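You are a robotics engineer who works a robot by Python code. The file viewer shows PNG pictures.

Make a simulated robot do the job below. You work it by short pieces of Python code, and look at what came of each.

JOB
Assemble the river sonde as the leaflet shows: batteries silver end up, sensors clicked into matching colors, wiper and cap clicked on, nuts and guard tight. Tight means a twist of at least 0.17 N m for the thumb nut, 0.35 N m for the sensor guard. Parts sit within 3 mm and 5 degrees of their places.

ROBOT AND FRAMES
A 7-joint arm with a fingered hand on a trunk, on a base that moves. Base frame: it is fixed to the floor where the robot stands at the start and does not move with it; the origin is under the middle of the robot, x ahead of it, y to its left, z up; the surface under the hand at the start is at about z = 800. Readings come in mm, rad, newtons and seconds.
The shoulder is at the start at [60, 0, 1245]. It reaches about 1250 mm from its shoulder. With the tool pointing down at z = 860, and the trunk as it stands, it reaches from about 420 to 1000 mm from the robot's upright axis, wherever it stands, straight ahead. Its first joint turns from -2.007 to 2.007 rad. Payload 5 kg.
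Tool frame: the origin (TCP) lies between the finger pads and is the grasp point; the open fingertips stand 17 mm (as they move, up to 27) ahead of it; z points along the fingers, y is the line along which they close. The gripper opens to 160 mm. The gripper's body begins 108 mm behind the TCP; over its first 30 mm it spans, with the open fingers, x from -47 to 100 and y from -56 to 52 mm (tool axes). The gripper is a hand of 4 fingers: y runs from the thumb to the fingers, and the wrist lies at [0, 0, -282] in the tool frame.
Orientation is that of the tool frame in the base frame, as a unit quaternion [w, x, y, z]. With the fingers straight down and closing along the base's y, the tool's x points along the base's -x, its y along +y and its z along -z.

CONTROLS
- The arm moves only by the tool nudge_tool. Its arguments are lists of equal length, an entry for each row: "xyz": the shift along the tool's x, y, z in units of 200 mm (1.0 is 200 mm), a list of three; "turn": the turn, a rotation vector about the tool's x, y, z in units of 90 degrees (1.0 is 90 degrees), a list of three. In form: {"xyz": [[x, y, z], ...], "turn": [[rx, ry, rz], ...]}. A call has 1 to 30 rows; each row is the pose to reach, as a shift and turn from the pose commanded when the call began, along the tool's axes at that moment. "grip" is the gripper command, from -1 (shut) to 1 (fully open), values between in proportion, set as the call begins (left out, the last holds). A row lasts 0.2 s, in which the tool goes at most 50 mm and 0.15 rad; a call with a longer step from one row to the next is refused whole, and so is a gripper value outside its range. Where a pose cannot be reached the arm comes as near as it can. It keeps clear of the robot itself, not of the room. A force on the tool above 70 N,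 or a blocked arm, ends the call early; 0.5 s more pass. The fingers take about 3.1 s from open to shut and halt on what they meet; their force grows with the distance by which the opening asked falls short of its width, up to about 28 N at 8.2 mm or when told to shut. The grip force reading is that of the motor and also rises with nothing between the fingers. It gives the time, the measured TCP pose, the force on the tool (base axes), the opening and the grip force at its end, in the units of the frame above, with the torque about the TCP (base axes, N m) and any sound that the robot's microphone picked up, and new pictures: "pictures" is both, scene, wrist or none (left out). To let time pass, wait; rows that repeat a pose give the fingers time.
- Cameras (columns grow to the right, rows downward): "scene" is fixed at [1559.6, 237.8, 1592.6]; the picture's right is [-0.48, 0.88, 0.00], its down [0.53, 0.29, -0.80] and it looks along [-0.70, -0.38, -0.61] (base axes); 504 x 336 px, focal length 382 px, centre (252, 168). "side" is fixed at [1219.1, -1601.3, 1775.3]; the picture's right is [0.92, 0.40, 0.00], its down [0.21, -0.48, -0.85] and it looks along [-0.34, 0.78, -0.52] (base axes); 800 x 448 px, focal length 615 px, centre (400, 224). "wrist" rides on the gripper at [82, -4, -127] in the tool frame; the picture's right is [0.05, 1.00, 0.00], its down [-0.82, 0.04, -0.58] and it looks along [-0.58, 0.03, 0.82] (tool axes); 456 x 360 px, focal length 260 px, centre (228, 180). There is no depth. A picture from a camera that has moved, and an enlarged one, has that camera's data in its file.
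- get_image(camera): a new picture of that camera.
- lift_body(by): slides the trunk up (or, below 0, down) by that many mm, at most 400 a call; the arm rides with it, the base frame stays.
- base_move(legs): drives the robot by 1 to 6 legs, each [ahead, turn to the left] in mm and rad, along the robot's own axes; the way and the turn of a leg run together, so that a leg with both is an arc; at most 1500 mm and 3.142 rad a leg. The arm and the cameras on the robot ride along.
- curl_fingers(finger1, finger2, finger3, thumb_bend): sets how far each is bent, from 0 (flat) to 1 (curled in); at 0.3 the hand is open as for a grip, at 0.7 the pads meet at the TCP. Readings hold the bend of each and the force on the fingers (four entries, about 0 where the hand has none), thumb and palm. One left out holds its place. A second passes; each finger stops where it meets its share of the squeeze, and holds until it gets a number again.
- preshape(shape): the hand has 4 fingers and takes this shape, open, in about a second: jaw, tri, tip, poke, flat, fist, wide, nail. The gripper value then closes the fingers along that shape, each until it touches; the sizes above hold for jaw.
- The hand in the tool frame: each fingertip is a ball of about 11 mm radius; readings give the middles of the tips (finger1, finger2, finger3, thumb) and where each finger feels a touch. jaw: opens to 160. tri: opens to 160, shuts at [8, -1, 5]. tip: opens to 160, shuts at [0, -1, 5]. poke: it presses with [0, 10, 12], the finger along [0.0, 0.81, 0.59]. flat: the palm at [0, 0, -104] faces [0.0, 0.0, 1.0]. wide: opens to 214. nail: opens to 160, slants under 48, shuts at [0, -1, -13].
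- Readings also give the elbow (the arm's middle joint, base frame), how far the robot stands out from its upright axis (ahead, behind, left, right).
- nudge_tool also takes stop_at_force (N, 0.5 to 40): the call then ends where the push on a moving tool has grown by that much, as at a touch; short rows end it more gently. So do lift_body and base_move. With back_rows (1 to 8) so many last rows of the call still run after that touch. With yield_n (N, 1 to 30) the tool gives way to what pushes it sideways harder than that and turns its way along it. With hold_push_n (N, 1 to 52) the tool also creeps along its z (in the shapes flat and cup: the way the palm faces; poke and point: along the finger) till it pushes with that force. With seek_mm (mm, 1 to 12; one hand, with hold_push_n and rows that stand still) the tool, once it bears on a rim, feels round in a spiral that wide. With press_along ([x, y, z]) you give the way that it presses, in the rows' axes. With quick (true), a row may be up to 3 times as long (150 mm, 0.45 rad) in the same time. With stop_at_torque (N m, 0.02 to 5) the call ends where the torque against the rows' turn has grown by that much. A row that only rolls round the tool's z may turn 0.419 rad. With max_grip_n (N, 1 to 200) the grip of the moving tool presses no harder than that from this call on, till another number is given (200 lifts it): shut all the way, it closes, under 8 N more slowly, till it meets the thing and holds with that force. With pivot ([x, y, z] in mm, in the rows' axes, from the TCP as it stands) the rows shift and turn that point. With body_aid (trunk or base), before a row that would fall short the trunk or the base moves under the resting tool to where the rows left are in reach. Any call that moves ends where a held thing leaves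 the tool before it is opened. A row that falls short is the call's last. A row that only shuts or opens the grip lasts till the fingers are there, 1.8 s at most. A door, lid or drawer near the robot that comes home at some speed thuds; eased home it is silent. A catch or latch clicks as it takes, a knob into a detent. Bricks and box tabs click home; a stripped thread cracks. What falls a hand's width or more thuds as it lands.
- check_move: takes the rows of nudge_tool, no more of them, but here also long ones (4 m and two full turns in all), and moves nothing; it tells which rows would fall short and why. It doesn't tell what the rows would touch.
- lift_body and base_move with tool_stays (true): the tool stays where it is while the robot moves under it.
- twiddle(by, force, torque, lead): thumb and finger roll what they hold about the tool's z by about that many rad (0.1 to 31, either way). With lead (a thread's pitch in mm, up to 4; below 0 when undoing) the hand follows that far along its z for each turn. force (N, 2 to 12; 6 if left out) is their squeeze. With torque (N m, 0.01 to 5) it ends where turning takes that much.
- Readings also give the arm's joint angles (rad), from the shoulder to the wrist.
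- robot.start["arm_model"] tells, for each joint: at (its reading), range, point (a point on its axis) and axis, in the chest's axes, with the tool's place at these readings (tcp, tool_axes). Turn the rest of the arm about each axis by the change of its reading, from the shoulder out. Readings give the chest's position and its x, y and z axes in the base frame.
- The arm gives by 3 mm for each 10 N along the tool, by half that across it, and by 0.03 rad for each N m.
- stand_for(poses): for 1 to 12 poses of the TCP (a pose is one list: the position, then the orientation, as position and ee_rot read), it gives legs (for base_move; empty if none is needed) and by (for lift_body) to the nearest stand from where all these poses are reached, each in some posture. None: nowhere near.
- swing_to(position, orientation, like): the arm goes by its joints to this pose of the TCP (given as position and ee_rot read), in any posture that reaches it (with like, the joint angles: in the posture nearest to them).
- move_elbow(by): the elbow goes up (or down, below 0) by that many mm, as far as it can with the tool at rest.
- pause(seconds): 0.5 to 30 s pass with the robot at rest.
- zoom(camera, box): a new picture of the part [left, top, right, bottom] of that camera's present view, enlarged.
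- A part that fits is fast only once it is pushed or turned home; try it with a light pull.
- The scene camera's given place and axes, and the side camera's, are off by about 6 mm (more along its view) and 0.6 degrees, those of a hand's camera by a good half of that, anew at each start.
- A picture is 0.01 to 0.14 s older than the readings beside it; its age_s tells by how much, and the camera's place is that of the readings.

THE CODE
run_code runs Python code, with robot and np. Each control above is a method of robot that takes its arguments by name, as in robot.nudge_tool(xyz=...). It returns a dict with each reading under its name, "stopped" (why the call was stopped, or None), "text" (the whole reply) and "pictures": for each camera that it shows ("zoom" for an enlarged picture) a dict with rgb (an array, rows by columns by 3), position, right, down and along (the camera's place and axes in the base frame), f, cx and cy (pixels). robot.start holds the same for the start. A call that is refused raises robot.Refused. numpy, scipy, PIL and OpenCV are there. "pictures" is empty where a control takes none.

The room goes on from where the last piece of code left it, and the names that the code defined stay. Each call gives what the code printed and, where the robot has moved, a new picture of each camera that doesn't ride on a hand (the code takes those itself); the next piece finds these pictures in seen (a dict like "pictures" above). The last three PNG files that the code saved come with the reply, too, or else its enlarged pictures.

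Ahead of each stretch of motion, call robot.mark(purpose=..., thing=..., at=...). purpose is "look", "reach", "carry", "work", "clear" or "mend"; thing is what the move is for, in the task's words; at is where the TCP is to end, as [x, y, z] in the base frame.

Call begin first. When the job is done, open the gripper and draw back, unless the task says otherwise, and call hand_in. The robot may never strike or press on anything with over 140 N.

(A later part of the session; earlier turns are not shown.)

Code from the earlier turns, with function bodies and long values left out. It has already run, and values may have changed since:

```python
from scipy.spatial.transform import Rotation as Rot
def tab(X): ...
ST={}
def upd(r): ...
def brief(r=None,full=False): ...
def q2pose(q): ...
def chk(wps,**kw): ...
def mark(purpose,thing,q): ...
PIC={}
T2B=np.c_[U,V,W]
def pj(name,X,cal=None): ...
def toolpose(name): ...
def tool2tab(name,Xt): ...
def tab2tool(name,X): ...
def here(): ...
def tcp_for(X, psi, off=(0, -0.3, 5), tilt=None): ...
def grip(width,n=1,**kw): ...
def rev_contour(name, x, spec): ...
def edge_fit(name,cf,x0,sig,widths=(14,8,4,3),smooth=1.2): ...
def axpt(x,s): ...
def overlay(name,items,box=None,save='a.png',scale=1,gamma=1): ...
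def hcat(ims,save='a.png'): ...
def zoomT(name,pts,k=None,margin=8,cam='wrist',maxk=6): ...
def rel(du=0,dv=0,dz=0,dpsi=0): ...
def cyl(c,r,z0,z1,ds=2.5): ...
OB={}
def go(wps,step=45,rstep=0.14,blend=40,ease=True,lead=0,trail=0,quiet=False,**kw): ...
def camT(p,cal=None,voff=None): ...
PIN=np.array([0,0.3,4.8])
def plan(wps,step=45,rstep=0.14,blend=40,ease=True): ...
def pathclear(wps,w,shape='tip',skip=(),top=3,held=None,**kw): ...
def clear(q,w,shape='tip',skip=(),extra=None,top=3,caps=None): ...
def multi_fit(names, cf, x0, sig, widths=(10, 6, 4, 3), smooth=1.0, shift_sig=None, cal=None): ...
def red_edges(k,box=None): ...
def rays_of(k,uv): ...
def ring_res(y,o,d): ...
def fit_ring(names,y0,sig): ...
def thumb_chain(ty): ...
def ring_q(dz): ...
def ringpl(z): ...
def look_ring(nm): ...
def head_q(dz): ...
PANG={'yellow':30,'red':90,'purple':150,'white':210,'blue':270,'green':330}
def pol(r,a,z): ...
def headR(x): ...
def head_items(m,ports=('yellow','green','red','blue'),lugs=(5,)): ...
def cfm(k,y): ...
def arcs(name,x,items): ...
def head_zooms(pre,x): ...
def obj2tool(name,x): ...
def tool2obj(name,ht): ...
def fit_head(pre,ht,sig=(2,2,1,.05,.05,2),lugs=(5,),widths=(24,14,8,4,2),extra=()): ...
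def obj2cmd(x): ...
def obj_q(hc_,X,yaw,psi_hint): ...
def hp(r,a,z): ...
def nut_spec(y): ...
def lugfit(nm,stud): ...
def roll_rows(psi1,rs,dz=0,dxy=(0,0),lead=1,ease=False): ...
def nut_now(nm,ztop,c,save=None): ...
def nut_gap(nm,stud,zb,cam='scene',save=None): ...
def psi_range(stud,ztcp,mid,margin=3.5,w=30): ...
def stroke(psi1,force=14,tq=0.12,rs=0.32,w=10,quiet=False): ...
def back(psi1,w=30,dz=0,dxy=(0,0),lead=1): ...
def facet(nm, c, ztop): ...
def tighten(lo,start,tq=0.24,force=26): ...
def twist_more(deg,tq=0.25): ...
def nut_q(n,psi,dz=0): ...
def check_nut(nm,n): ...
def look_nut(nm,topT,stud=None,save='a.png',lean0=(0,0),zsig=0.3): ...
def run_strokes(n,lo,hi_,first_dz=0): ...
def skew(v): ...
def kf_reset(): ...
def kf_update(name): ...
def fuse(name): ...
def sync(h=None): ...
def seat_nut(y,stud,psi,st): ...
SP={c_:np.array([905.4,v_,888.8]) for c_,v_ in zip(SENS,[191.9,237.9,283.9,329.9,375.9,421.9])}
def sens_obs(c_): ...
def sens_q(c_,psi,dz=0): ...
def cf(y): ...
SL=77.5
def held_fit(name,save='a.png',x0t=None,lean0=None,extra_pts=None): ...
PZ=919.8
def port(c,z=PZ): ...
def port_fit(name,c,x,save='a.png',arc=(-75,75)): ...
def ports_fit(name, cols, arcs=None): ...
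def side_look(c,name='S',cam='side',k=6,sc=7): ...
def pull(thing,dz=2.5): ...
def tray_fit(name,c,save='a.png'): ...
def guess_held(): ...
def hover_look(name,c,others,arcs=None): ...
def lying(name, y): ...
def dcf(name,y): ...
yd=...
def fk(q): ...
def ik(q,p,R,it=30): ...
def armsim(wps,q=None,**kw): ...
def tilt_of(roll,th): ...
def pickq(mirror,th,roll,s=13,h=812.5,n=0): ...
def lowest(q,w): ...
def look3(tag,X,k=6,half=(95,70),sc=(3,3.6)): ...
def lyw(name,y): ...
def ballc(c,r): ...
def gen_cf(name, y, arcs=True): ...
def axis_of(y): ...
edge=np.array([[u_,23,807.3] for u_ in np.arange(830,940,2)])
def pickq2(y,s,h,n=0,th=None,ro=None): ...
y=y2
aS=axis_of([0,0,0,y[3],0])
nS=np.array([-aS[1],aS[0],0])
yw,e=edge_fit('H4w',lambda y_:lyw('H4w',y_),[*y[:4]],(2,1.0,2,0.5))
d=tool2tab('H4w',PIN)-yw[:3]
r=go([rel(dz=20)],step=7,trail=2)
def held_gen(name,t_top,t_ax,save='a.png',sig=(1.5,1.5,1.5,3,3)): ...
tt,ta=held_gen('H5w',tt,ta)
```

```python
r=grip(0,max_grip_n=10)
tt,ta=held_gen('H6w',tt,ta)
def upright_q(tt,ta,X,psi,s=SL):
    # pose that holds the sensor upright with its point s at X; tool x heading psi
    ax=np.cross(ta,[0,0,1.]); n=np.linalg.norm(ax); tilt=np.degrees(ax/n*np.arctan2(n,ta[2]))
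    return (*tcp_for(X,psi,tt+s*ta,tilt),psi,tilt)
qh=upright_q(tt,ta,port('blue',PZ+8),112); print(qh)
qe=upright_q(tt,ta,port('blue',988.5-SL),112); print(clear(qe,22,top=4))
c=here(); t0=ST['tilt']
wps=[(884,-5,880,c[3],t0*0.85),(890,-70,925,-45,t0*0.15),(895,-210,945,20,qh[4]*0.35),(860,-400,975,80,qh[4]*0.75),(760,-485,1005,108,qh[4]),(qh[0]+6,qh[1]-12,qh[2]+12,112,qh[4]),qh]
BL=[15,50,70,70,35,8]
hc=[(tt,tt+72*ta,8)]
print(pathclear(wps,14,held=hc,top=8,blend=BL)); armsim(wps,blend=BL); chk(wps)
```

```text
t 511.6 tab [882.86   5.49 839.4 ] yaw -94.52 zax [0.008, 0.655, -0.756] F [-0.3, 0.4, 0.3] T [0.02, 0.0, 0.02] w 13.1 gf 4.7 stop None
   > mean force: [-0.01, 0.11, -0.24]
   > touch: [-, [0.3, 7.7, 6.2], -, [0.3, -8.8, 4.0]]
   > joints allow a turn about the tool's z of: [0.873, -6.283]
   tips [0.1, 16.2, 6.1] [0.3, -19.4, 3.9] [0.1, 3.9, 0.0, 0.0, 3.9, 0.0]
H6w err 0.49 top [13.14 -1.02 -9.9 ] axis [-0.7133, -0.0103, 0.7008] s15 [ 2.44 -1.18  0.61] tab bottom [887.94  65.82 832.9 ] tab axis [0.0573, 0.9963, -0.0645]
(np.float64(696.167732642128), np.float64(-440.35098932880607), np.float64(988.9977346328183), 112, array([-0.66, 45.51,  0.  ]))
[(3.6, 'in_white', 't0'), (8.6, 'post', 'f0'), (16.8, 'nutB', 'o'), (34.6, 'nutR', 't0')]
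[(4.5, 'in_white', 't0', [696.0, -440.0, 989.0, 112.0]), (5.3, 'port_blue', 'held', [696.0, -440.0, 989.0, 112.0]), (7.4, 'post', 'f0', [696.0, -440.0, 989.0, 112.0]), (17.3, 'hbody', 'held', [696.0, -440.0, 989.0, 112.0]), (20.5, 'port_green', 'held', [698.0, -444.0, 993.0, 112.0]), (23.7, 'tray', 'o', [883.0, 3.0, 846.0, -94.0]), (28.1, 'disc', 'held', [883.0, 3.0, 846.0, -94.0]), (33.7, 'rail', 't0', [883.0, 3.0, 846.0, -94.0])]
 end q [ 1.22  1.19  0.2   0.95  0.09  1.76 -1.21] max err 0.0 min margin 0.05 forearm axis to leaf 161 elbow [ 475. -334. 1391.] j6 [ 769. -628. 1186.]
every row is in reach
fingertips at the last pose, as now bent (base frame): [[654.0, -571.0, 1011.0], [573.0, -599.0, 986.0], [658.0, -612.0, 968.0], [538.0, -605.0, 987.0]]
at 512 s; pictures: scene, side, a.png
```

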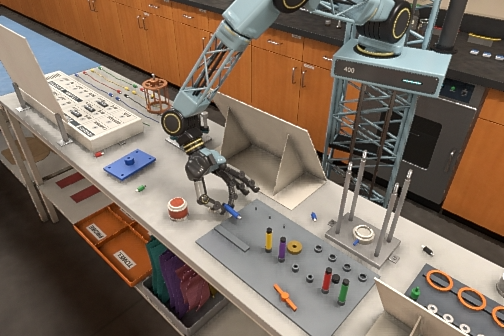

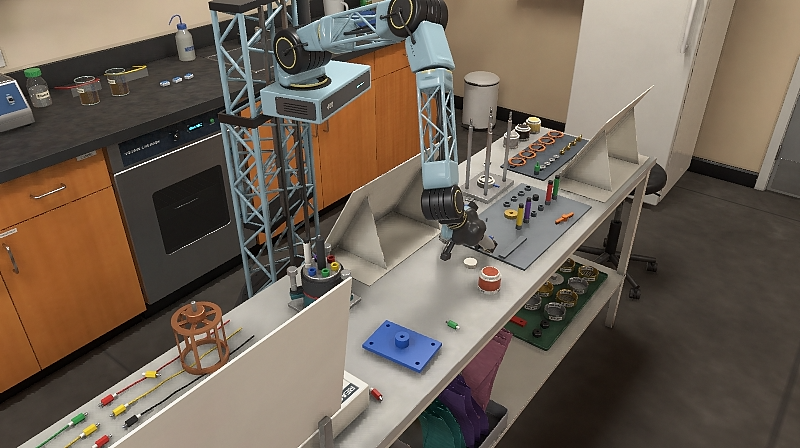

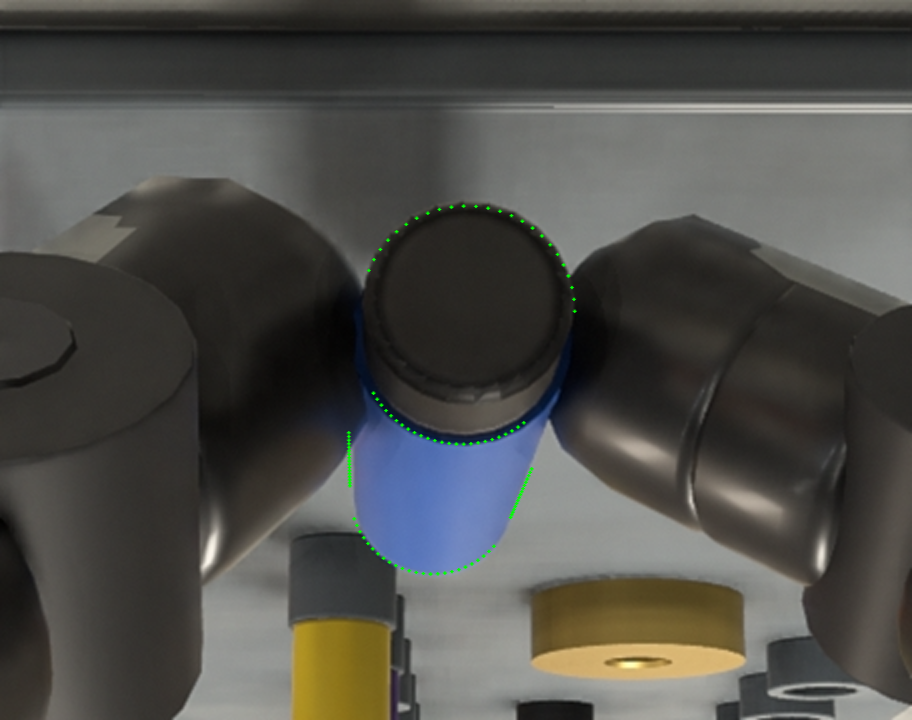

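```python
r=grip(0,max_grip_n=19)
tt0=np.array([0.2,-1.1,5.0])-15*ta
tt,ta=held_gen('H7w',tt0,ta,sig=(0.4,1,0.4,3,3))
qh=upright_q(tt,ta,port('blue',PZ+9),114); print(qh)
wps=[(884,-5,880,c[3],t0*0.85),(890,-70,925,-45,t0*0.15),(880,-230,950,30,qh[4]*0.2),(825,-420,980,90,qh[4]*0.6),(745,-485,1005,112,qh[4]*0.95),(qh[0]+6,qh[1]-12,qh[2]+12,114,qh[4]),qh]
hc=[(tt,tt+72*ta,8)]
print(pathclear(wps,14,held=hc,top=8,blend=BL))
q=np.array(ST['r']['joint angles'])
for i,w in enumerate(plan(wps,step=35,rstep=0.12,blend=BL)):
    p,R=q2pose(w); q,e=ik(q,p,R.as_matrix())
    if i%3==0: print(np.round(w[:4]),np.round(q,2))
chk(wps)
```

```text
t 512.2 tab [882.86   5.49 839.3 ] yaw -94.52 zax [0.008, 0.655, -0.756] F [0.1, 0.2, -0.2] T [-0.03, -0.02, 0.0] w 12.7 gf 8.5 stop None
   > mean force: [0.04, -0.08, -0.34]
   > touch: [-, [-0.5, 6.3, 6.5], -, [-0.1, -8.6, 4.6]]
   > joints allow a turn about the tool's z of: [0.873, -6.283]
   tips [-0.4, 15.0, 6.3] [0.3, -19.4, 3.9] [0.1, 7.0, 0.0, 0.1, 7.0, 0.1]
H7w err 0.51 top [10.59 -0.61 -6.01] axis [-0.7185, -0.0253, 0.695] s15 [-0.19 -0.99  4.42] tab bottom [888.9   70.28 832.12] tab axis [0.0726, 0.9957, -0.0572]
(np.float64(696.3115384595844), np.float64(-441.2309689400753), np.float64(994.5337238667898), 114, array([-1.62, 45.94,  0.  ]))
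[(6.0, 'in_white', 't0', [696.0, -441.0, 995.0, 114.0]), (6.3, 'port_blue', 'held', [696.0, -441.0, 995.0, 114.0]), (7.6, 'post', 'f0', [696.0, -441.0, 995.0, 114.0]), (18.3, 'hbody', 'held', [696.0, -441.0, 995.0, 114.0]), (21.1, 'port_green', 'held', [698.0, -445.0, 998.0, 114.0]), (23.7, 'tray', 'o', [883.0, 3.0, 846.0, -94.0]), (28.9, 'disc', 'held', [883.0, 3.0, 846.0, -94.0]), (33.7, 'rail', 't0', [883.0, 3.0, 846.0, -94.0])]
[884.   0. 858. -94.] [ 0.3   1.1  -0.4   1.56  1.15  1.17  2.09]
[886. -25. 894. -79.] [ 0.2   1.05 -0.51  1.51  0.94  1.15  2.06]
[888. -50. 910. -61.] [ 0.12  1.02 -0.57  1.51  0.78  1.07  1.88]
[888. -80. 923. -42.] [ 0.09  0.97 -0.58  1.56  0.67  0.94  1.62]
[ 887. -119.  933.  -22.] [ 0.14  0.92 -0.53  1.62  0.59  0.8   1.28]
[ 884. -162.  939.   -2.] [ 0.26  0.86 -0.43  1.66  0.54  0.69  0.9 ]
[ 880. -207.  946.   18.] [ 0.45  0.82 -0.29  1.67  0.49  0.63  0.48]
[ 870. -259.  955.   38.] [ 0.68  0.82 -0.11  1.63  0.46  0.65  0.05]
[ 854. -319.  964.   58.] [ 0.9   0.87  0.03  1.51  0.4   0.81 -0.35]
[ 835. -381.  974.   78.] [ 1.05  0.98  0.11  1.28  0.32  1.1  -0.68]
[ 799. -439.  988.   96.] [ 1.14  1.14  0.16  0.95  0.22  1.5  -0.95]
[ 730. -473. 1005.  113.] [ 1.18  1.29  0.18  0.67  0.12  1.9  -1.2 ]
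every row is in reach
fingertips at the last pose, as now bent (base frame): [[649.0, -569.0, 1017.0], [572.0, -600.0, 992.0], [657.0, -610.0, 974.0], [538.0, -606.0, 992.0]]
at 512 s; pictures: scene, side, a.png
```

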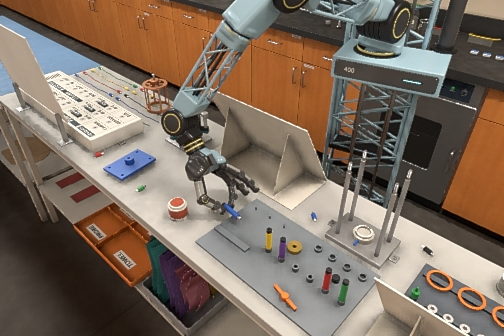

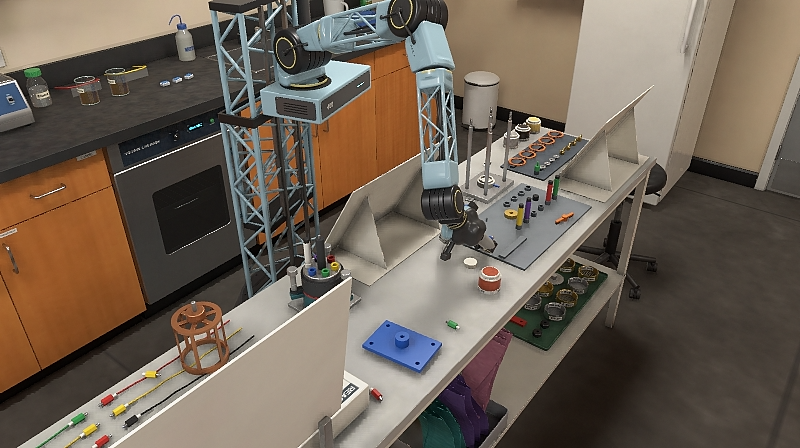

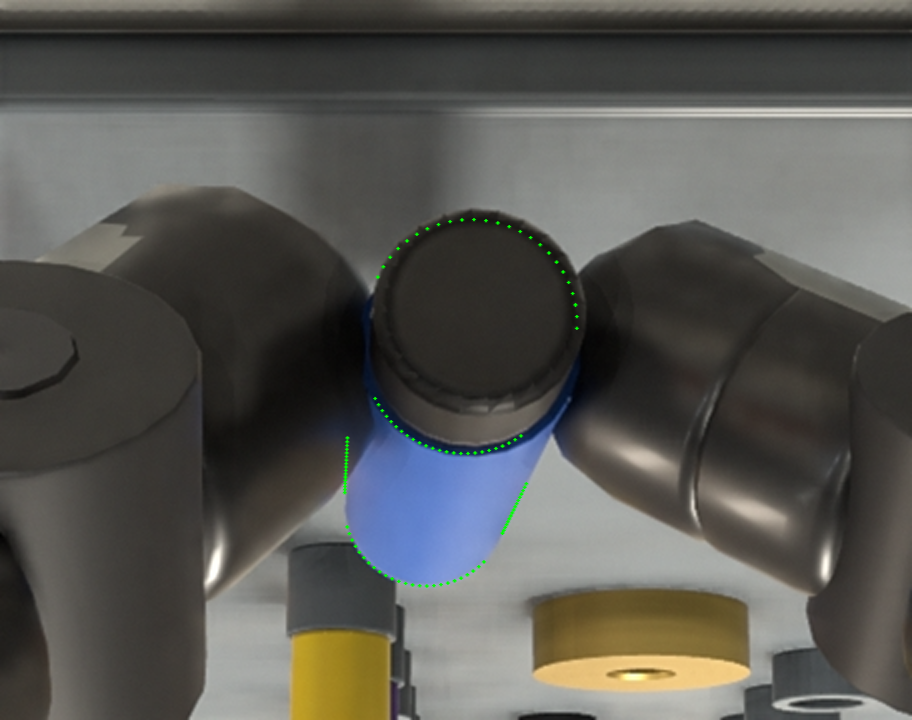

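```python
wps=[(884,-5,880,c[3],t0*0.85),(890,-70,925,-45,t0*0.15),(880,-230,950,30,qh[4]*0.2),(822,-420,982,90,qh[4]*0.55),(742,-478,1007,112,qh[4]*0.88),(qh[0]+6,qh[1]-12,qh[2]+12,114,qh[4]),qh]
print(pathclear(wps,14,held=hc,top=5,blend=BL))
mark('carry','blue sensor',qh)
r=go(wps,step=[25,38,38,38,30,20,10],rstep=0.135,blend=BL); print(r['finger forces'],r['fingertips'])
if not r['stopped']:
    tt1,ta1=held_gen('H8w',tt,ta,sig=(1,1,1,3,3))
    look3('H8',port('blue',950),half=(75,115))
```

```text
[(6.0, 'in_white', 't0', [696.0, -441.0, 995.0, 114.0]), (6.3, 'port_blue', 'held', [696.0, -441.0, 995.0, 114.0]), (7.6, 'post', 'f0', [696.0, -441.0, 995.0, 114.0]), (18.3, 'hbody', 'held', [696.0, -441.0, 995.0, 114.0]), (21.1, 'port_green', 'held', [698.0, -445.0, 998.0, 114.0])]
t 520.3 tab [ 694.95 -441.89  995.  ] yaw 114.96 zax [-0.267, 0.668, -0.695] F [-0.3, -0.8, -0.6] T [0.0, 0.02, 0.03] w 11.5 gf 8.9 stop None
   > touch: [-, [0.2, 7.4, 6.4], -, [0.2, -7.3, 4.0]]
   > joints allow a turn about the tool's z of: [4.712, -2.269]
[0.1, 7.6, 0.1, 0.0, 7.6, 0.1] [[30.3, 94.7, 4.3], [-0.4, 15.0, 6.3], [-30.2, 94.4, 5.0], [-0.4, -19.1, 4.6]]
H8w err 0.45 top [10.56 -0.87 -5.55] axis [-0.7199, -0.0255, 0.6936] s15 [-0.24 -1.25  4.86] tab bottom [ 693.31 -438.57  929.19] tab axis [0.0047, -0.001, -1.0]
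at 520 s; pictures: scene, side, a.png, b.png
```

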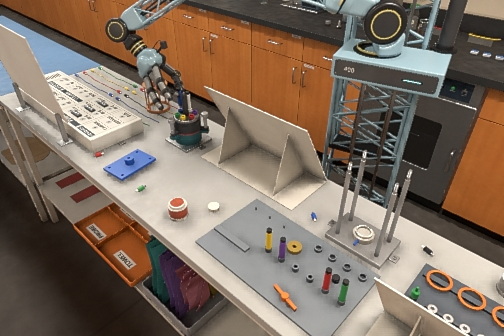

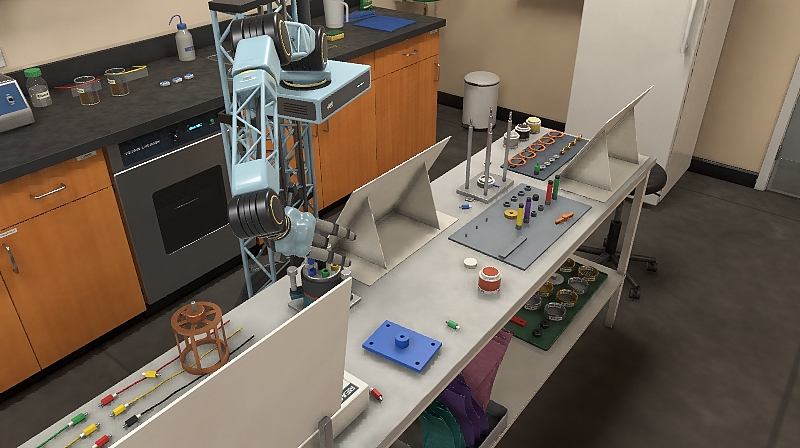

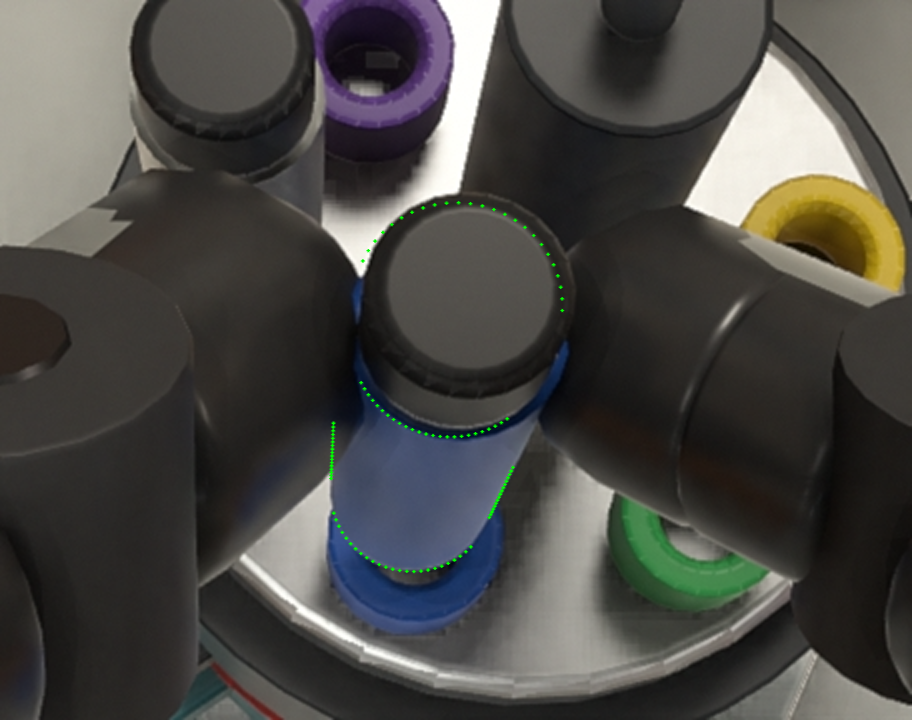

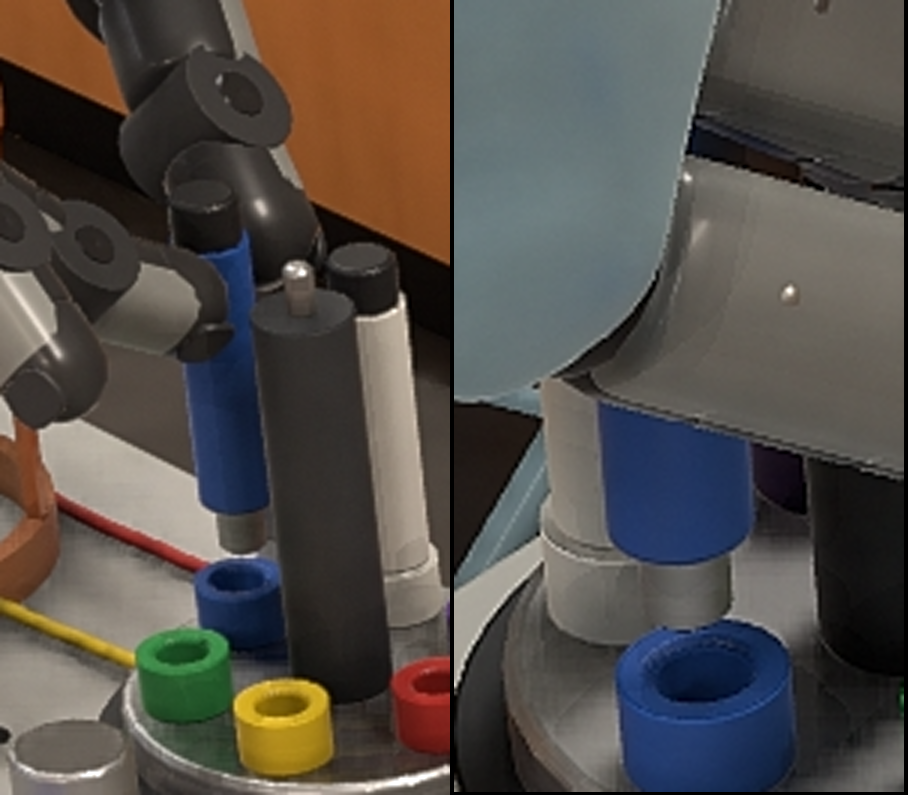

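```python
Pb=port('blue')
def cf(name,x):
    if name=='H8scene':
        a=rev_contour(name,x,[('c',0,7,-180,180),('s',42,64,8,(1,-1)),('c',66.6,8,-70,20),('c',SL,5,-70,70),('s',70,76,5)]); b=rev_contour(name,[*Pb,0,0],[('c',0,9.47,-150,30)]); c_=rev_contour(name,[*port('green'),0,0],[('c',0,9.47,-180,180)])
        L=[a,b,c_]
    elif name=='H8side':
        a=rev_contour(name,x,[('s',57,65,8),('c',66.6,8,-75,75),('c',SL,5,-70,70),('s',71,76,5)]); b=rev_contour(name,[*Pb,0,0],[('c',0,9.47,-150,150),('s',1,10,9.47)]); L=[a,b]
    else:
        a=rev_contour(name,x,[('c',0,7.3,110,250),('c',66.6,8,-70,70),('s',50,64,8)]); b=rev_contour(name,[*Pb,0,0],[('c',0,9.47,-90,90)]); c_=rev_contour(name,[*port('purple'),0,0],[('c',0,9.47,-90,90)]); L=[a,b,c_]
    return np.vstack([l[0] for l in L]),np.vstack([l[1] for l in L])
top=tool2tab('H8w',tt1)
x,sh,err=multi_fit(['H8scene','H8side','H8w'],cf,[*top[:2],top[2]+1.5,0.0,0.0],(2,2,3,0.02,0.02),widths=(6,4,3,2),smooth=0.8,shift_sig={'H8scene':2,'H8side':2,'H8w':5})
print(np.round(x,4).tolist(),sh.tolist(),err,'plug-port',axpt(x,SL)-Pb)
ims=[]
for i,n_ in enumerate(['H8scene','H8side','H8w']):
    P=cf(n_,x)[0]; uv=pj(n_,P); p=PIC[n_]; p['cx']+=sh[i][0]; p['cy']+=sh[i][1]
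    ims.append(overlay(n_,[P],np.r_[uv.min(0)-12,uv.max(0)+12],save=None,scale=[4.5,6,2.2][i])); p['cx']-=sh[i][0]; p['cy']-=sh[i][1]
hcat(ims)
```

```text
[693.0398, -437.488, 1005.5556, -0.0053, -0.0158] [[-0.3304309846786881, -0.9447108190240628], [0.2522156508679813, -1.515787162238848], [2.5446833900716217, 0.4017160813378614]] {'H8scene': 0.39, 'H8side': 0.28, 'H8w': 0.34} plug-port [-1.64  0.09  8.27]
at 520 s; pictures: a.png
```

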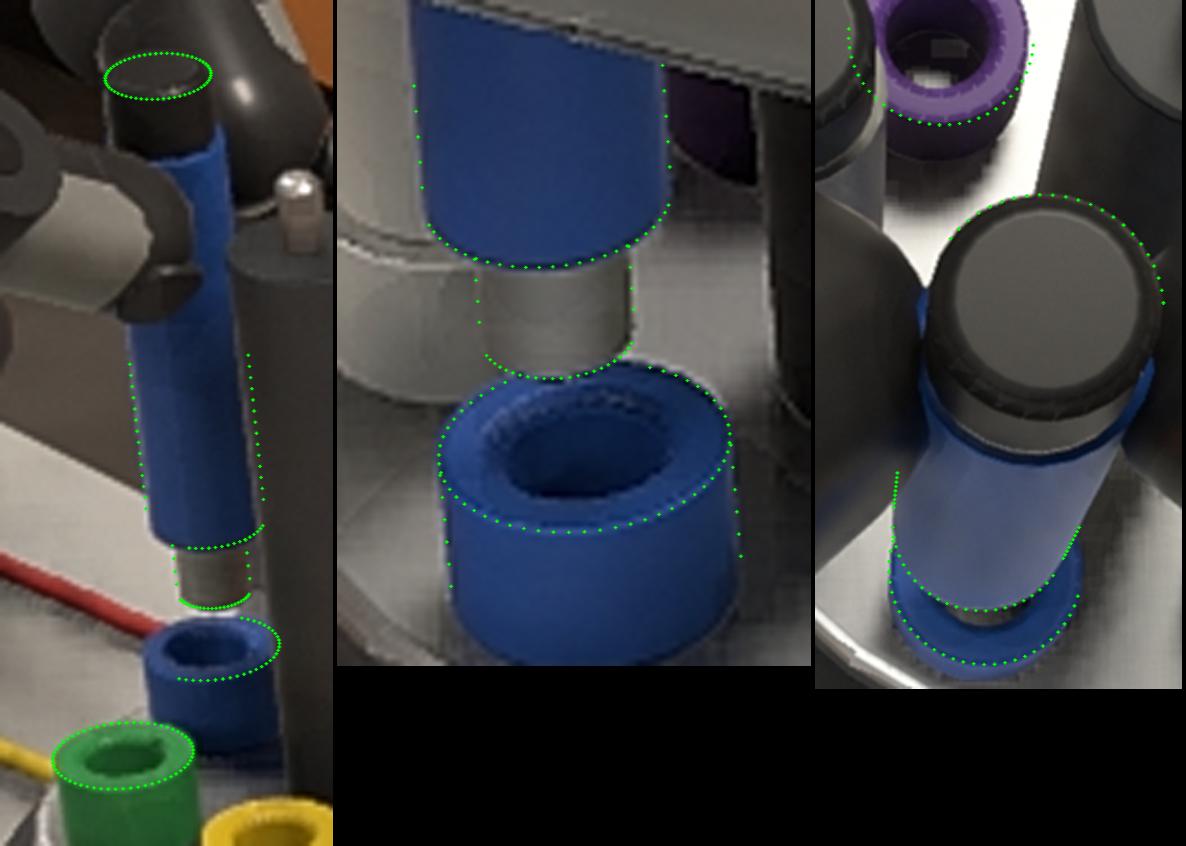

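```python
mark('work','blue sensor',rel(1.6,-0.3,-17))
r=go([rel(1.6,-0.3,-4),rel(1.6,-0.3,-13)],step=[3,4],blend=1,ease=False,stop_at_force=4)
if not r['stopped']:
    r=go([rel(dz=-8.5)],step=2,ease=False,stop_at_force=10,grip=-1,max_grip_n=28)
print(r['finger forces'])
hcat([side_look('blue'),side_look('blue','S2','scene')])
```

```text
t 521.5 tab [ 695.69 -441.17  980.5 ] yaw 114.74 zax [-0.266, 0.668, -0.695] F [-0.6, 0.2, -0.6] T [0.01, 0.0, -0.01] w 11.5 gf 8.4 stop None
   > touch: [-, [-0.7, 6.8, 5.3], -, [0.1, -7.7, 3.9]]
   > joints allow a turn about the tool's z of: [4.712, -2.094]
t 523.1 tab [ 695.14 -441.43  976.2 ] yaw 114.96 zax [-0.267, 0.668, -0.695] F [-1.2, 1.5, 5.3] T [-0.01, -0.02, 0.0] w 11.5 gf 28.4 stop None
   > touch: [-, [-0.2, 7.3, 5.1], -, [-0.4, -7.9, 2.8]]
   > joints allow a turn about the tool's z of: [4.712, -2.094]
   > heard: snap
[0.1, 22.6, 0.0, 0.0, 23.8, 0.0]
at 523 s; pictures: scene, side, a.png
```

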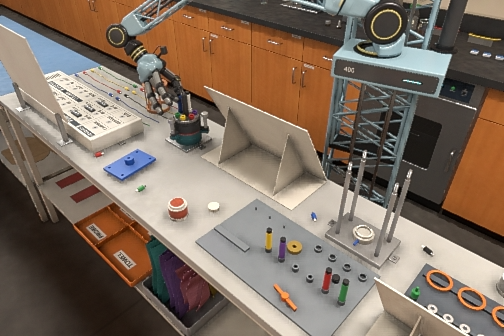

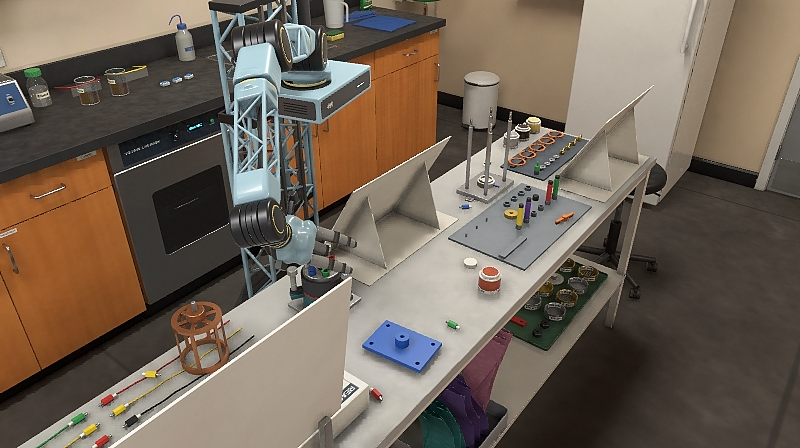

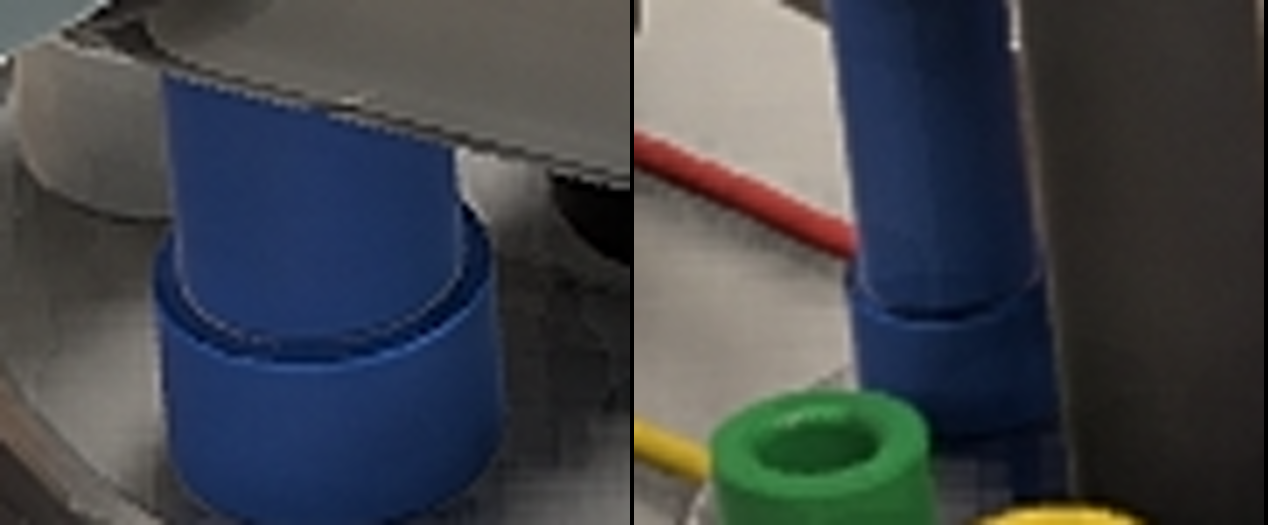

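```python
r=pull('blue sensor',4.2)
OB['in_blue']=sens_obs('blue'); OB.pop('disc',None); OB['disc']=cyl(yd[:2],18,800,811.5,2)
SS=15.0
def sens_q(c_,psi,dz=0,s=None): return (*tcp_for(SP[c_]+[0,0,-(s or SS)+dz],psi,PIN),psi)
for c_ in ('green','purple','red','yellow'):
    print(c_,[(p_,clear(sens_q(c_,p_),27,skip=('s_'+c_,),top=1)[0][:2]) for p_ in (-90,-70,-45,-20,0,20,45,60,75,90,110,125)])
def in_q(c_,psi,s=SS,dz=0,out=0): 
    X=port(c_,988.5-s+dz); X[:2]+=out*np.array([np.cos(np.radians(PANG[c_])),np.sin(np.radians(PANG[c_]))]); return (*tcp_for(X,psi,PIN,[-2,0,0]),psi,np.array([-2.,0,0]))
ex={}
for c_,ps in (('green',(-15,-10,-5,0,5)),('purple',(115,120,125,130)),('red',(55,60,65,70)),('yellow',(22,26,30,34))):
    print(c_,[(p_,[t_[:3] for t_ in clear(in_q(c_,p_),20,extra=ex,top=2)]) for p_ in ps]); ex['in_'+c_]=sens_obs(c_)
```

```text
t 523.9 tab [ 695.21 -441.3   976.6 ] yaw 114.74 zax [-0.266, 0.668, -0.695] F [-3.0, 0.1, -1.6] T [0.0, -0.04, 0.02] w 11.4 gf 28.0 stop None
   > mean force: [-2.54, 0.27, -0.59]
   > touch: [-, [-0.3, 6.6, 5.3], -, [0.2, -8.7, 4.1]]
   > joints allow a turn about the tool's z of: [4.712, -2.094]
green [(-90, (32.3, 's_red')), (-70, (24.4, 's_red')), (-45, (13.0, 's_red')), (-20, (-3.2, 's_red')), (0, (-9.9, 's_red')), (20, (-1.5, 's_red')), (45, (0.5, 'leaf2')), (60, (0.7, 'leaf2')), (75, (17.6, 'leaf2')), (90, (31.7, 's_red')), (110, (23.0, 's_red')), (125, (10.8, 'leaf2'))]
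purple [(-90, (32.6, 's_yellow')), (-70, (24.7, 's_yellow')), (-45, (13.3, 's_yellow')), (-20, (-2.9, 's_yellow')), (0, (-9.7, 's_yellow')), (20, (-1.5, 's_yellow')), (45, (14.4, 's_yellow')), (60, (21.5, 's_yellow')), (75, (27.6, 's_yellow')), (90, (32.0, 's_yellow')), (110, (23.3, 's_yellow')), (125, (16.3, 's_yellow'))]
red [(-90, (32.4, 's_green')), (-70, (23.9, 's_green')), (-45, (12.1, 's_green')), (-20, (-1.1, 's_purple')), (0, (-7.2, 's_green')), (20, (-1.8, 's_green')), (45, (11.2, 's_green')), (60, (18.5, 's_green')), (75, (25.4, 's_green')), (90, (31.8, 's_green')), (110, (25.2, 's_green')), (125, (19.0, 's_green'))]
yellow [(-90, (32.1, 's_purple')), (-70, (23.4, 's_purple')), (-45, (11.6, 's_purple')), (-20, (-1.4, 's_purple')), (0, (-7.3, 's_purple')), (20, (-1.5, 's_purple')), (45, (11.5, 's_purple')), (60, (18.8, 's_purple')), (75, (25.6, 's_purple')), (90, (32.0, 's_purple')), (110, (24.8, 's_purple')), (125, (18.5, 's_purple'))]
green [(-15, [(3.5, 'in_blue', 'f0'), (11.2, 'post', 't0')]), (-10, [(5.5, 'in_blue', 'f0'), (9.3, 'post', 't0')]), (-5, [(7.3, 'in_blue', 'f0'), (7.4, 'post', 't0')]), (0, [(5.5, 'post', 't0'), (9.0, 'in_blue', 'f0')]), (5, [(3.5, 'post', 't0'), (10.7, 'in_blue', 'f0')])]
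purple [(115, [(4.9, 'post', 'f0'), (9.8, 'in_white', 't0')]), (120, [(6.6, 'post', 'f0'), (7.9, 'in_white', 't0')]), (125, [(5.9, 'in_white', 't0'), (8.4, 'post', 'f0')]), (130, [(3.9, 'in_white', 't0'), (10.1, 'post', 'f0')])]
red [(55, [(5.0, 'post', 'f0'), (8.0, 'in_green', 'f1')]), (60, [(6.7, 'post', 'f0'), (7.8, 'in_purple', 't0')]), (65, [(5.8, 'in_purple', 't0'), (8.4, 'post', 'f0')]), (70, [(3.8, 'in_purple', 't0'), (10.1, 'post', 'f0')])]
yellow [(22, [(-6.5, 'in_green', 'f0'), (-1.1, 'in_red', 't0')]), (26, [(-4.8, 'in_green', 'f0'), (-2.9, 'in_red', 't0')]), (30, [(-4.7, 'in_red', 't0'), (-3.0, 'in_green', 'f0')]), (34, [(-6.5, 'in_red', 't0'), (-1.2, 'in_green', 'f0')])]
at 524 s; pictures: scene, side
```

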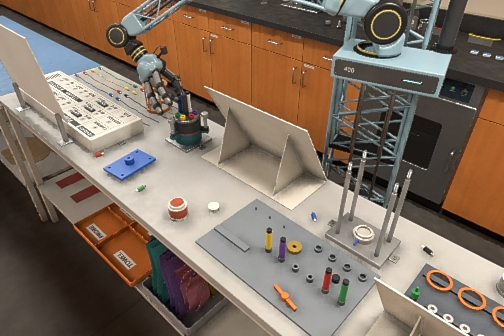

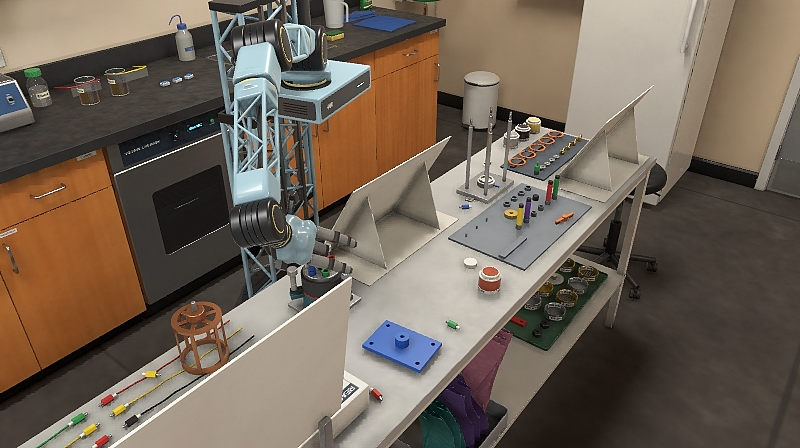

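```python
r=pull('blue sensor',2.6)
c=here(); t0=np.array(ST['tilt']); print(c,t0)
zt=T2B.T@ST['cR'].as_matrix()[:,2]
qpk=sens_q('purple',90); print(qpk)
q1=(*(c[:3]-22*zt+[0,0,6]),c[3],t0)
wps=[q1,(770,-490,1030,110,t0*0.55),(870,-400,1035,100,t0*0.1),(905,-170,1015,92),(qpk[0],qpk[1]-30,950,90),(qpk[0],qpk[1],915,90),qpk]
BL=[10,50,80,100,25,10]
print(pathclear(wps,20,top=8,blend=BL)); print(pathclear(wps[2:],27,top=5,blend=BL[2:])); armsim(wps,blend=BL); chk(wps)
```

```text
t 525.0 tab [ 695.85 -440.61  981.  ] yaw 114.96 zax [-0.267, 0.668, -0.695] F [-0.4, 0.0, -0.9] T [-0.02, 0.0, -0.01] w 10.8 gf 12.6 stop None
   > mean force: [-0.28, 0.16, -1.81]
   > touch: [-, [0.5, 6.7, 6.1], -, [0.5, -8.3, 3.8]]
   > joints allow a turn about the tool's z of: [4.712, -2.094]
   > heard: pop
[ 697.44 -441.38  980.21  113.98] [-1.62 45.91  0.  ]
(np.float64(904.8410712724508), np.float64(237.97006091987228), np.float64(878.5999999999999), 90)
[(1.0, 'in_blue', 't0', [699.0, -445.0, 985.0, 114.0]), (1.6, 's_purple', 'f0', [905.0, 238.0, 884.0, 90.0]), (9.7, 'in_white', 't0', [699.0, -445.0, 985.0, 114.0]), (13.0, 'post', 'f0', [699.0, -445.0, 985.0, 114.0]), (30.4, 's_yellow', 't0', [905.0, 238.0, 884.0, 90.0]), (30.7, 'nutB', 'o', [699.0, -445.0, 985.0, 114.0]), (42.7, 'weight', 't0', [905.0, 238.0, 879.0, 90.0]), (54.1, 'tray', 'o', [905.0, 238.0, 879.0, 90.0])]
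[(-12.6, 'in_blue', 't0', [726.0, -435.0, 989.0, 112.0]), (5.1, 's_purple', 'f0', [905.0, 238.0, 884.0, 90.0]), (6.5, 'in_white', 't0', [704.0, -440.0, 982.0, 113.0]), (12.4, 'post', 't0', [726.0, -435.0, 989.0, 112.0]), (28.7, 'nutB', 'o', [704.0, -440.0, 982.0, 113.0])]
 end q [-0.01  0.94 -0.02  1.57  0.03  0.64  0.23] max err 0.0 min margin 0.2 forearm axis to pole0 203 elbow [ 604.  166. 1505.] j6 [ 905.  238. 1160.]
every row is in reach
fingertips at the last pose, as now bent (base frame): [[1032.0, 1.0, 874.0], [951.0, -9.0, 873.0], [1016.0, -57.0, 874.0], [919.0, 0.0, 875.0]]
at 525 s; pictures: scene, side
```

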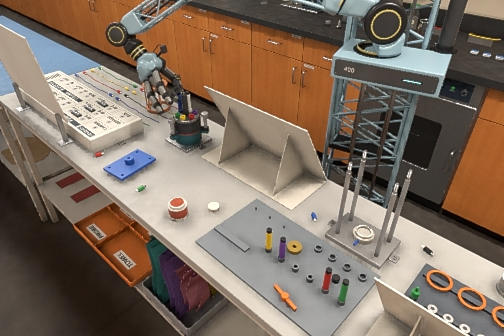

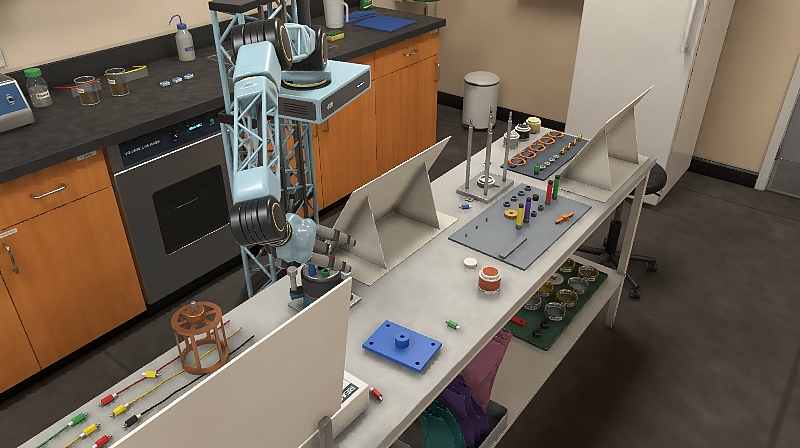

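```python
mark('mend','blue sensor',rel(dz=8))
r=go([rel(-0.4,0,8)],step=4,ease=False); print(r['finger forces'])
def blue_fit(tag,z0):
    tt1,ta1=held_gen(tag+'w',tt,ta,sig=(1,1,1,3,3),save=None)
    for cam in ('scene','side'): zoomT(tag+cam,[port('blue',950)],cam=cam,k=6)
    def cf(name,x):
        if name.endswith('scene'):
            L=[rev_contour(name,x,[('c',0,7,-180,180),('s',42,64,8,(1,-1)),('c',66.6,8,-70,20),('s',70,75,5)]),rev_contour(name,[*Pb,0,0],[('c',0,9.47,-90,30)]),rev_contour(name,[*port('green'),0,0],[('c',0,9.47,-180,180)])]
        elif name.endswith('side'):
            L=[rev_contour(name,x,[('s',57,65,8),('c',66.6,8,-75,75),('s',71,75,5)]),rev_contour(name,[*Pb,0,0],[('c',0,9.47,-110,110),('s',1,10,9.47)])]
        else:
            L=[rev_contour(name,x,[('c',0,7.3,110,250),('c',66.6,8,-70,70),('s',50,64,8)]),rev_contour(name,[*Pb,0,0],[('c',0,9.47,-90,90)]),rev_contour(name,[*port('purple'),0,0],[('c',0,9.47,-90,90)])]
        return np.vstack([l[0] for l in L]),np.vstack([l[1] for l in L])
    top=tool2tab(tag+'w',tt1); N=[tag+'scene',tag+'side',tag+'w']
    x,sh,err=multi_fit(N,cf,[*top[:2],top[2]-1,0.0,0.0],(2,2,2,0.02,0.02),widths=(6,4,3,2),smooth=0.8,shift_sig=dict(zip(N,(2,2,5))))
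    print(np.round(x,4).tolist(),np.round(sh,1).tolist(),err,'plug-port',axpt(x,SL)-Pb,'top-port',np.array(x[:3])-Pb)
    ims=[]
    for i,n_ in enumerate(N):
        P=cf(n_,x)[0]; uv=pj(n_,P); p=PIC[n_]; p['cx']+=sh[i][0]; p['cy']+=sh[i][1]
        ims.append(overlay(n_,[P],np.r_[uv.min(0)-12,uv.max(0)+12],save=None,scale=[4.5,6,2.2][i])); p['cx']-=sh[i][0]; p['cy']-=sh[i][1]
    hcat(ims); return x
x=blue_fit('H9',0)
```

```text
t 526.1 tab [ 696.48 -441.79  987.9 ] yaw 114.96 zax [-0.267, 0.668, -0.695] F [-0.3, 0.0, -0.7] T [0.01, 0.03, 0.01] w 10.7 gf 12.6 stop None
   > touch: [-, [0.4, 7.4, 6.3], -, [0.3, -8.3, 4.4]]
   > joints allow a turn about the tool's z of: [4.712, -2.094]
[0.0, 12.3, 0.0, 0.0, 12.3, 0.0]
H9w err 0.43 top [10.58 -0.71 -5.69] axis [-0.7164, -0.029, 0.6971] s15 [-0.17 -1.15  4.77] tab bottom [ 694.27 -438.83  921.68] tab axis [-0.0019, 0.0028, -1.0]
[694.417, -439.375, 997.882, -0.0035, 0.0024] [[-0.3, -1.0], [0.1, -2.1], [1.4, -2.4]] {'H9scene': 0.39, 'H9side': 0.25, 'H9w': 0.42} plug-port [-0.12 -0.39  0.58] top-port [ 0.15 -0.58 78.08]
at 526 s; pictures: scene, side, a.png
```

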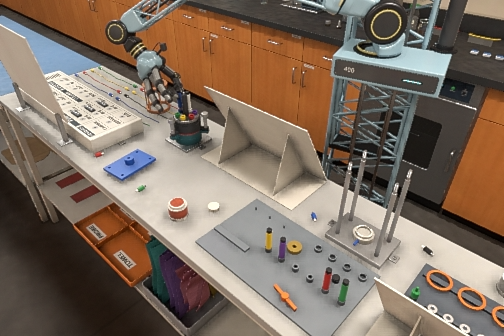

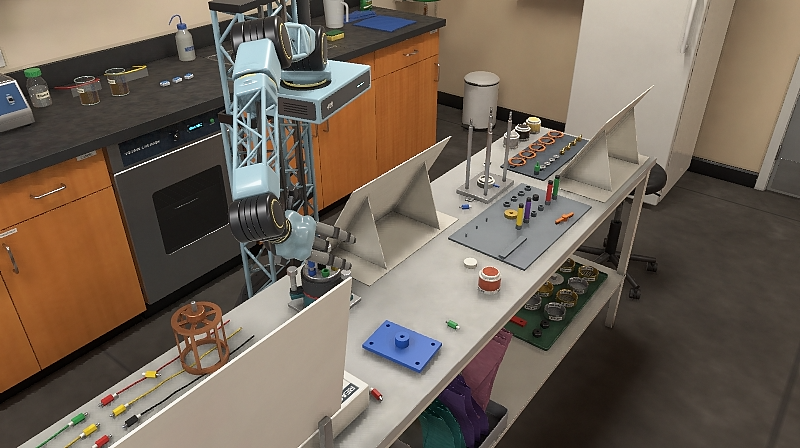

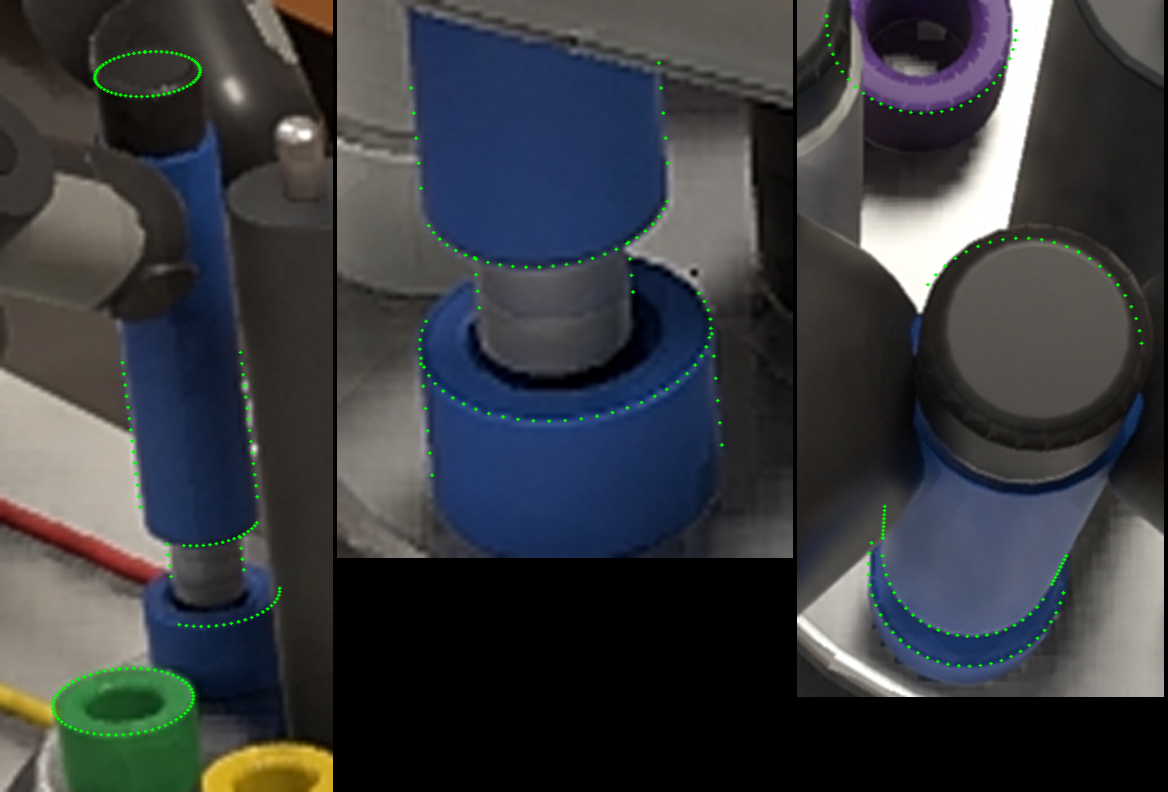

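```python
mark('work','blue sensor',rel(-0.3,0,-12))
r=go([rel(-0.3,0,-8),rel(-0.3,0,-21)],step=[4,2],blend=1,ease=False,stop_at_force=12)
print(r['finger forces'],here())
```

```text
t 528.3 tab [ 694.55 -442.72  977.1 ] yaw 114.91 zax [-0.266, 0.67, -0.694] F [-0.5, 0.5, 1.8] T [0.0, -0.04, -0.05] w 11.7 gf 27.8 stop stopped in row 9: the force on the tool changed by as much as was asked; the commanded pose now lies on the row's line, as far along as the tool got
   > touch: [-, [0.4, 6.9, 4.9], -, [0.2, -8.2, 4.0]]
   > joints allow a turn about the tool's z of: [4.712, -2.094]
   > heard: snap
   > stopped in row 9: the force on the tool changed by as much as was asked; the commanded pose now lies on the row's line, as far along as the tool got
[0.0, 26.7, 0.0, 0.1, 27.2, 0.0] [ 696.55 -441.48  977.1   113.98]
at 528 s; pictures: scene, side
```

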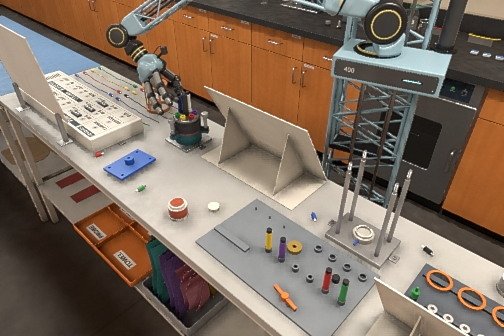

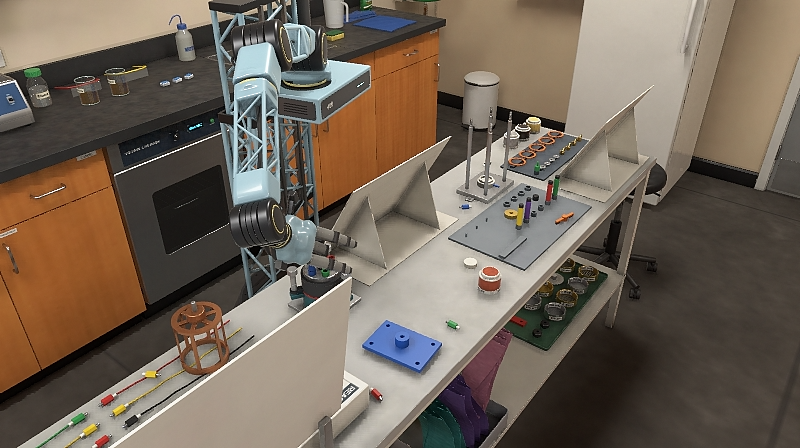

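```python
r=pull('blue sensor',2.4); print(r['finger forces'])
```

```text
t 528.9 tab [ 694.62 -442.6   977.5 ] yaw 114.96 zax [-0.267, 0.668, -0.695] F [-1.7, -2.1, -4.4] T [0.01, -0.03, -0.01] w 11.5 gf 28.5 stop None
   > mean force: [-1.87, -1.02, -3.57]
   > touch: [-, [-0.2, 6.4, 4.9], -, [-0.3, -7.9, 3.5]]
   > joints allow a turn about the tool's z of: [4.712, -2.094]
[0.0, 24.4, 0.0, 0.1, 26.9, 0.0]
at 529 s; pictures: scene, side
```

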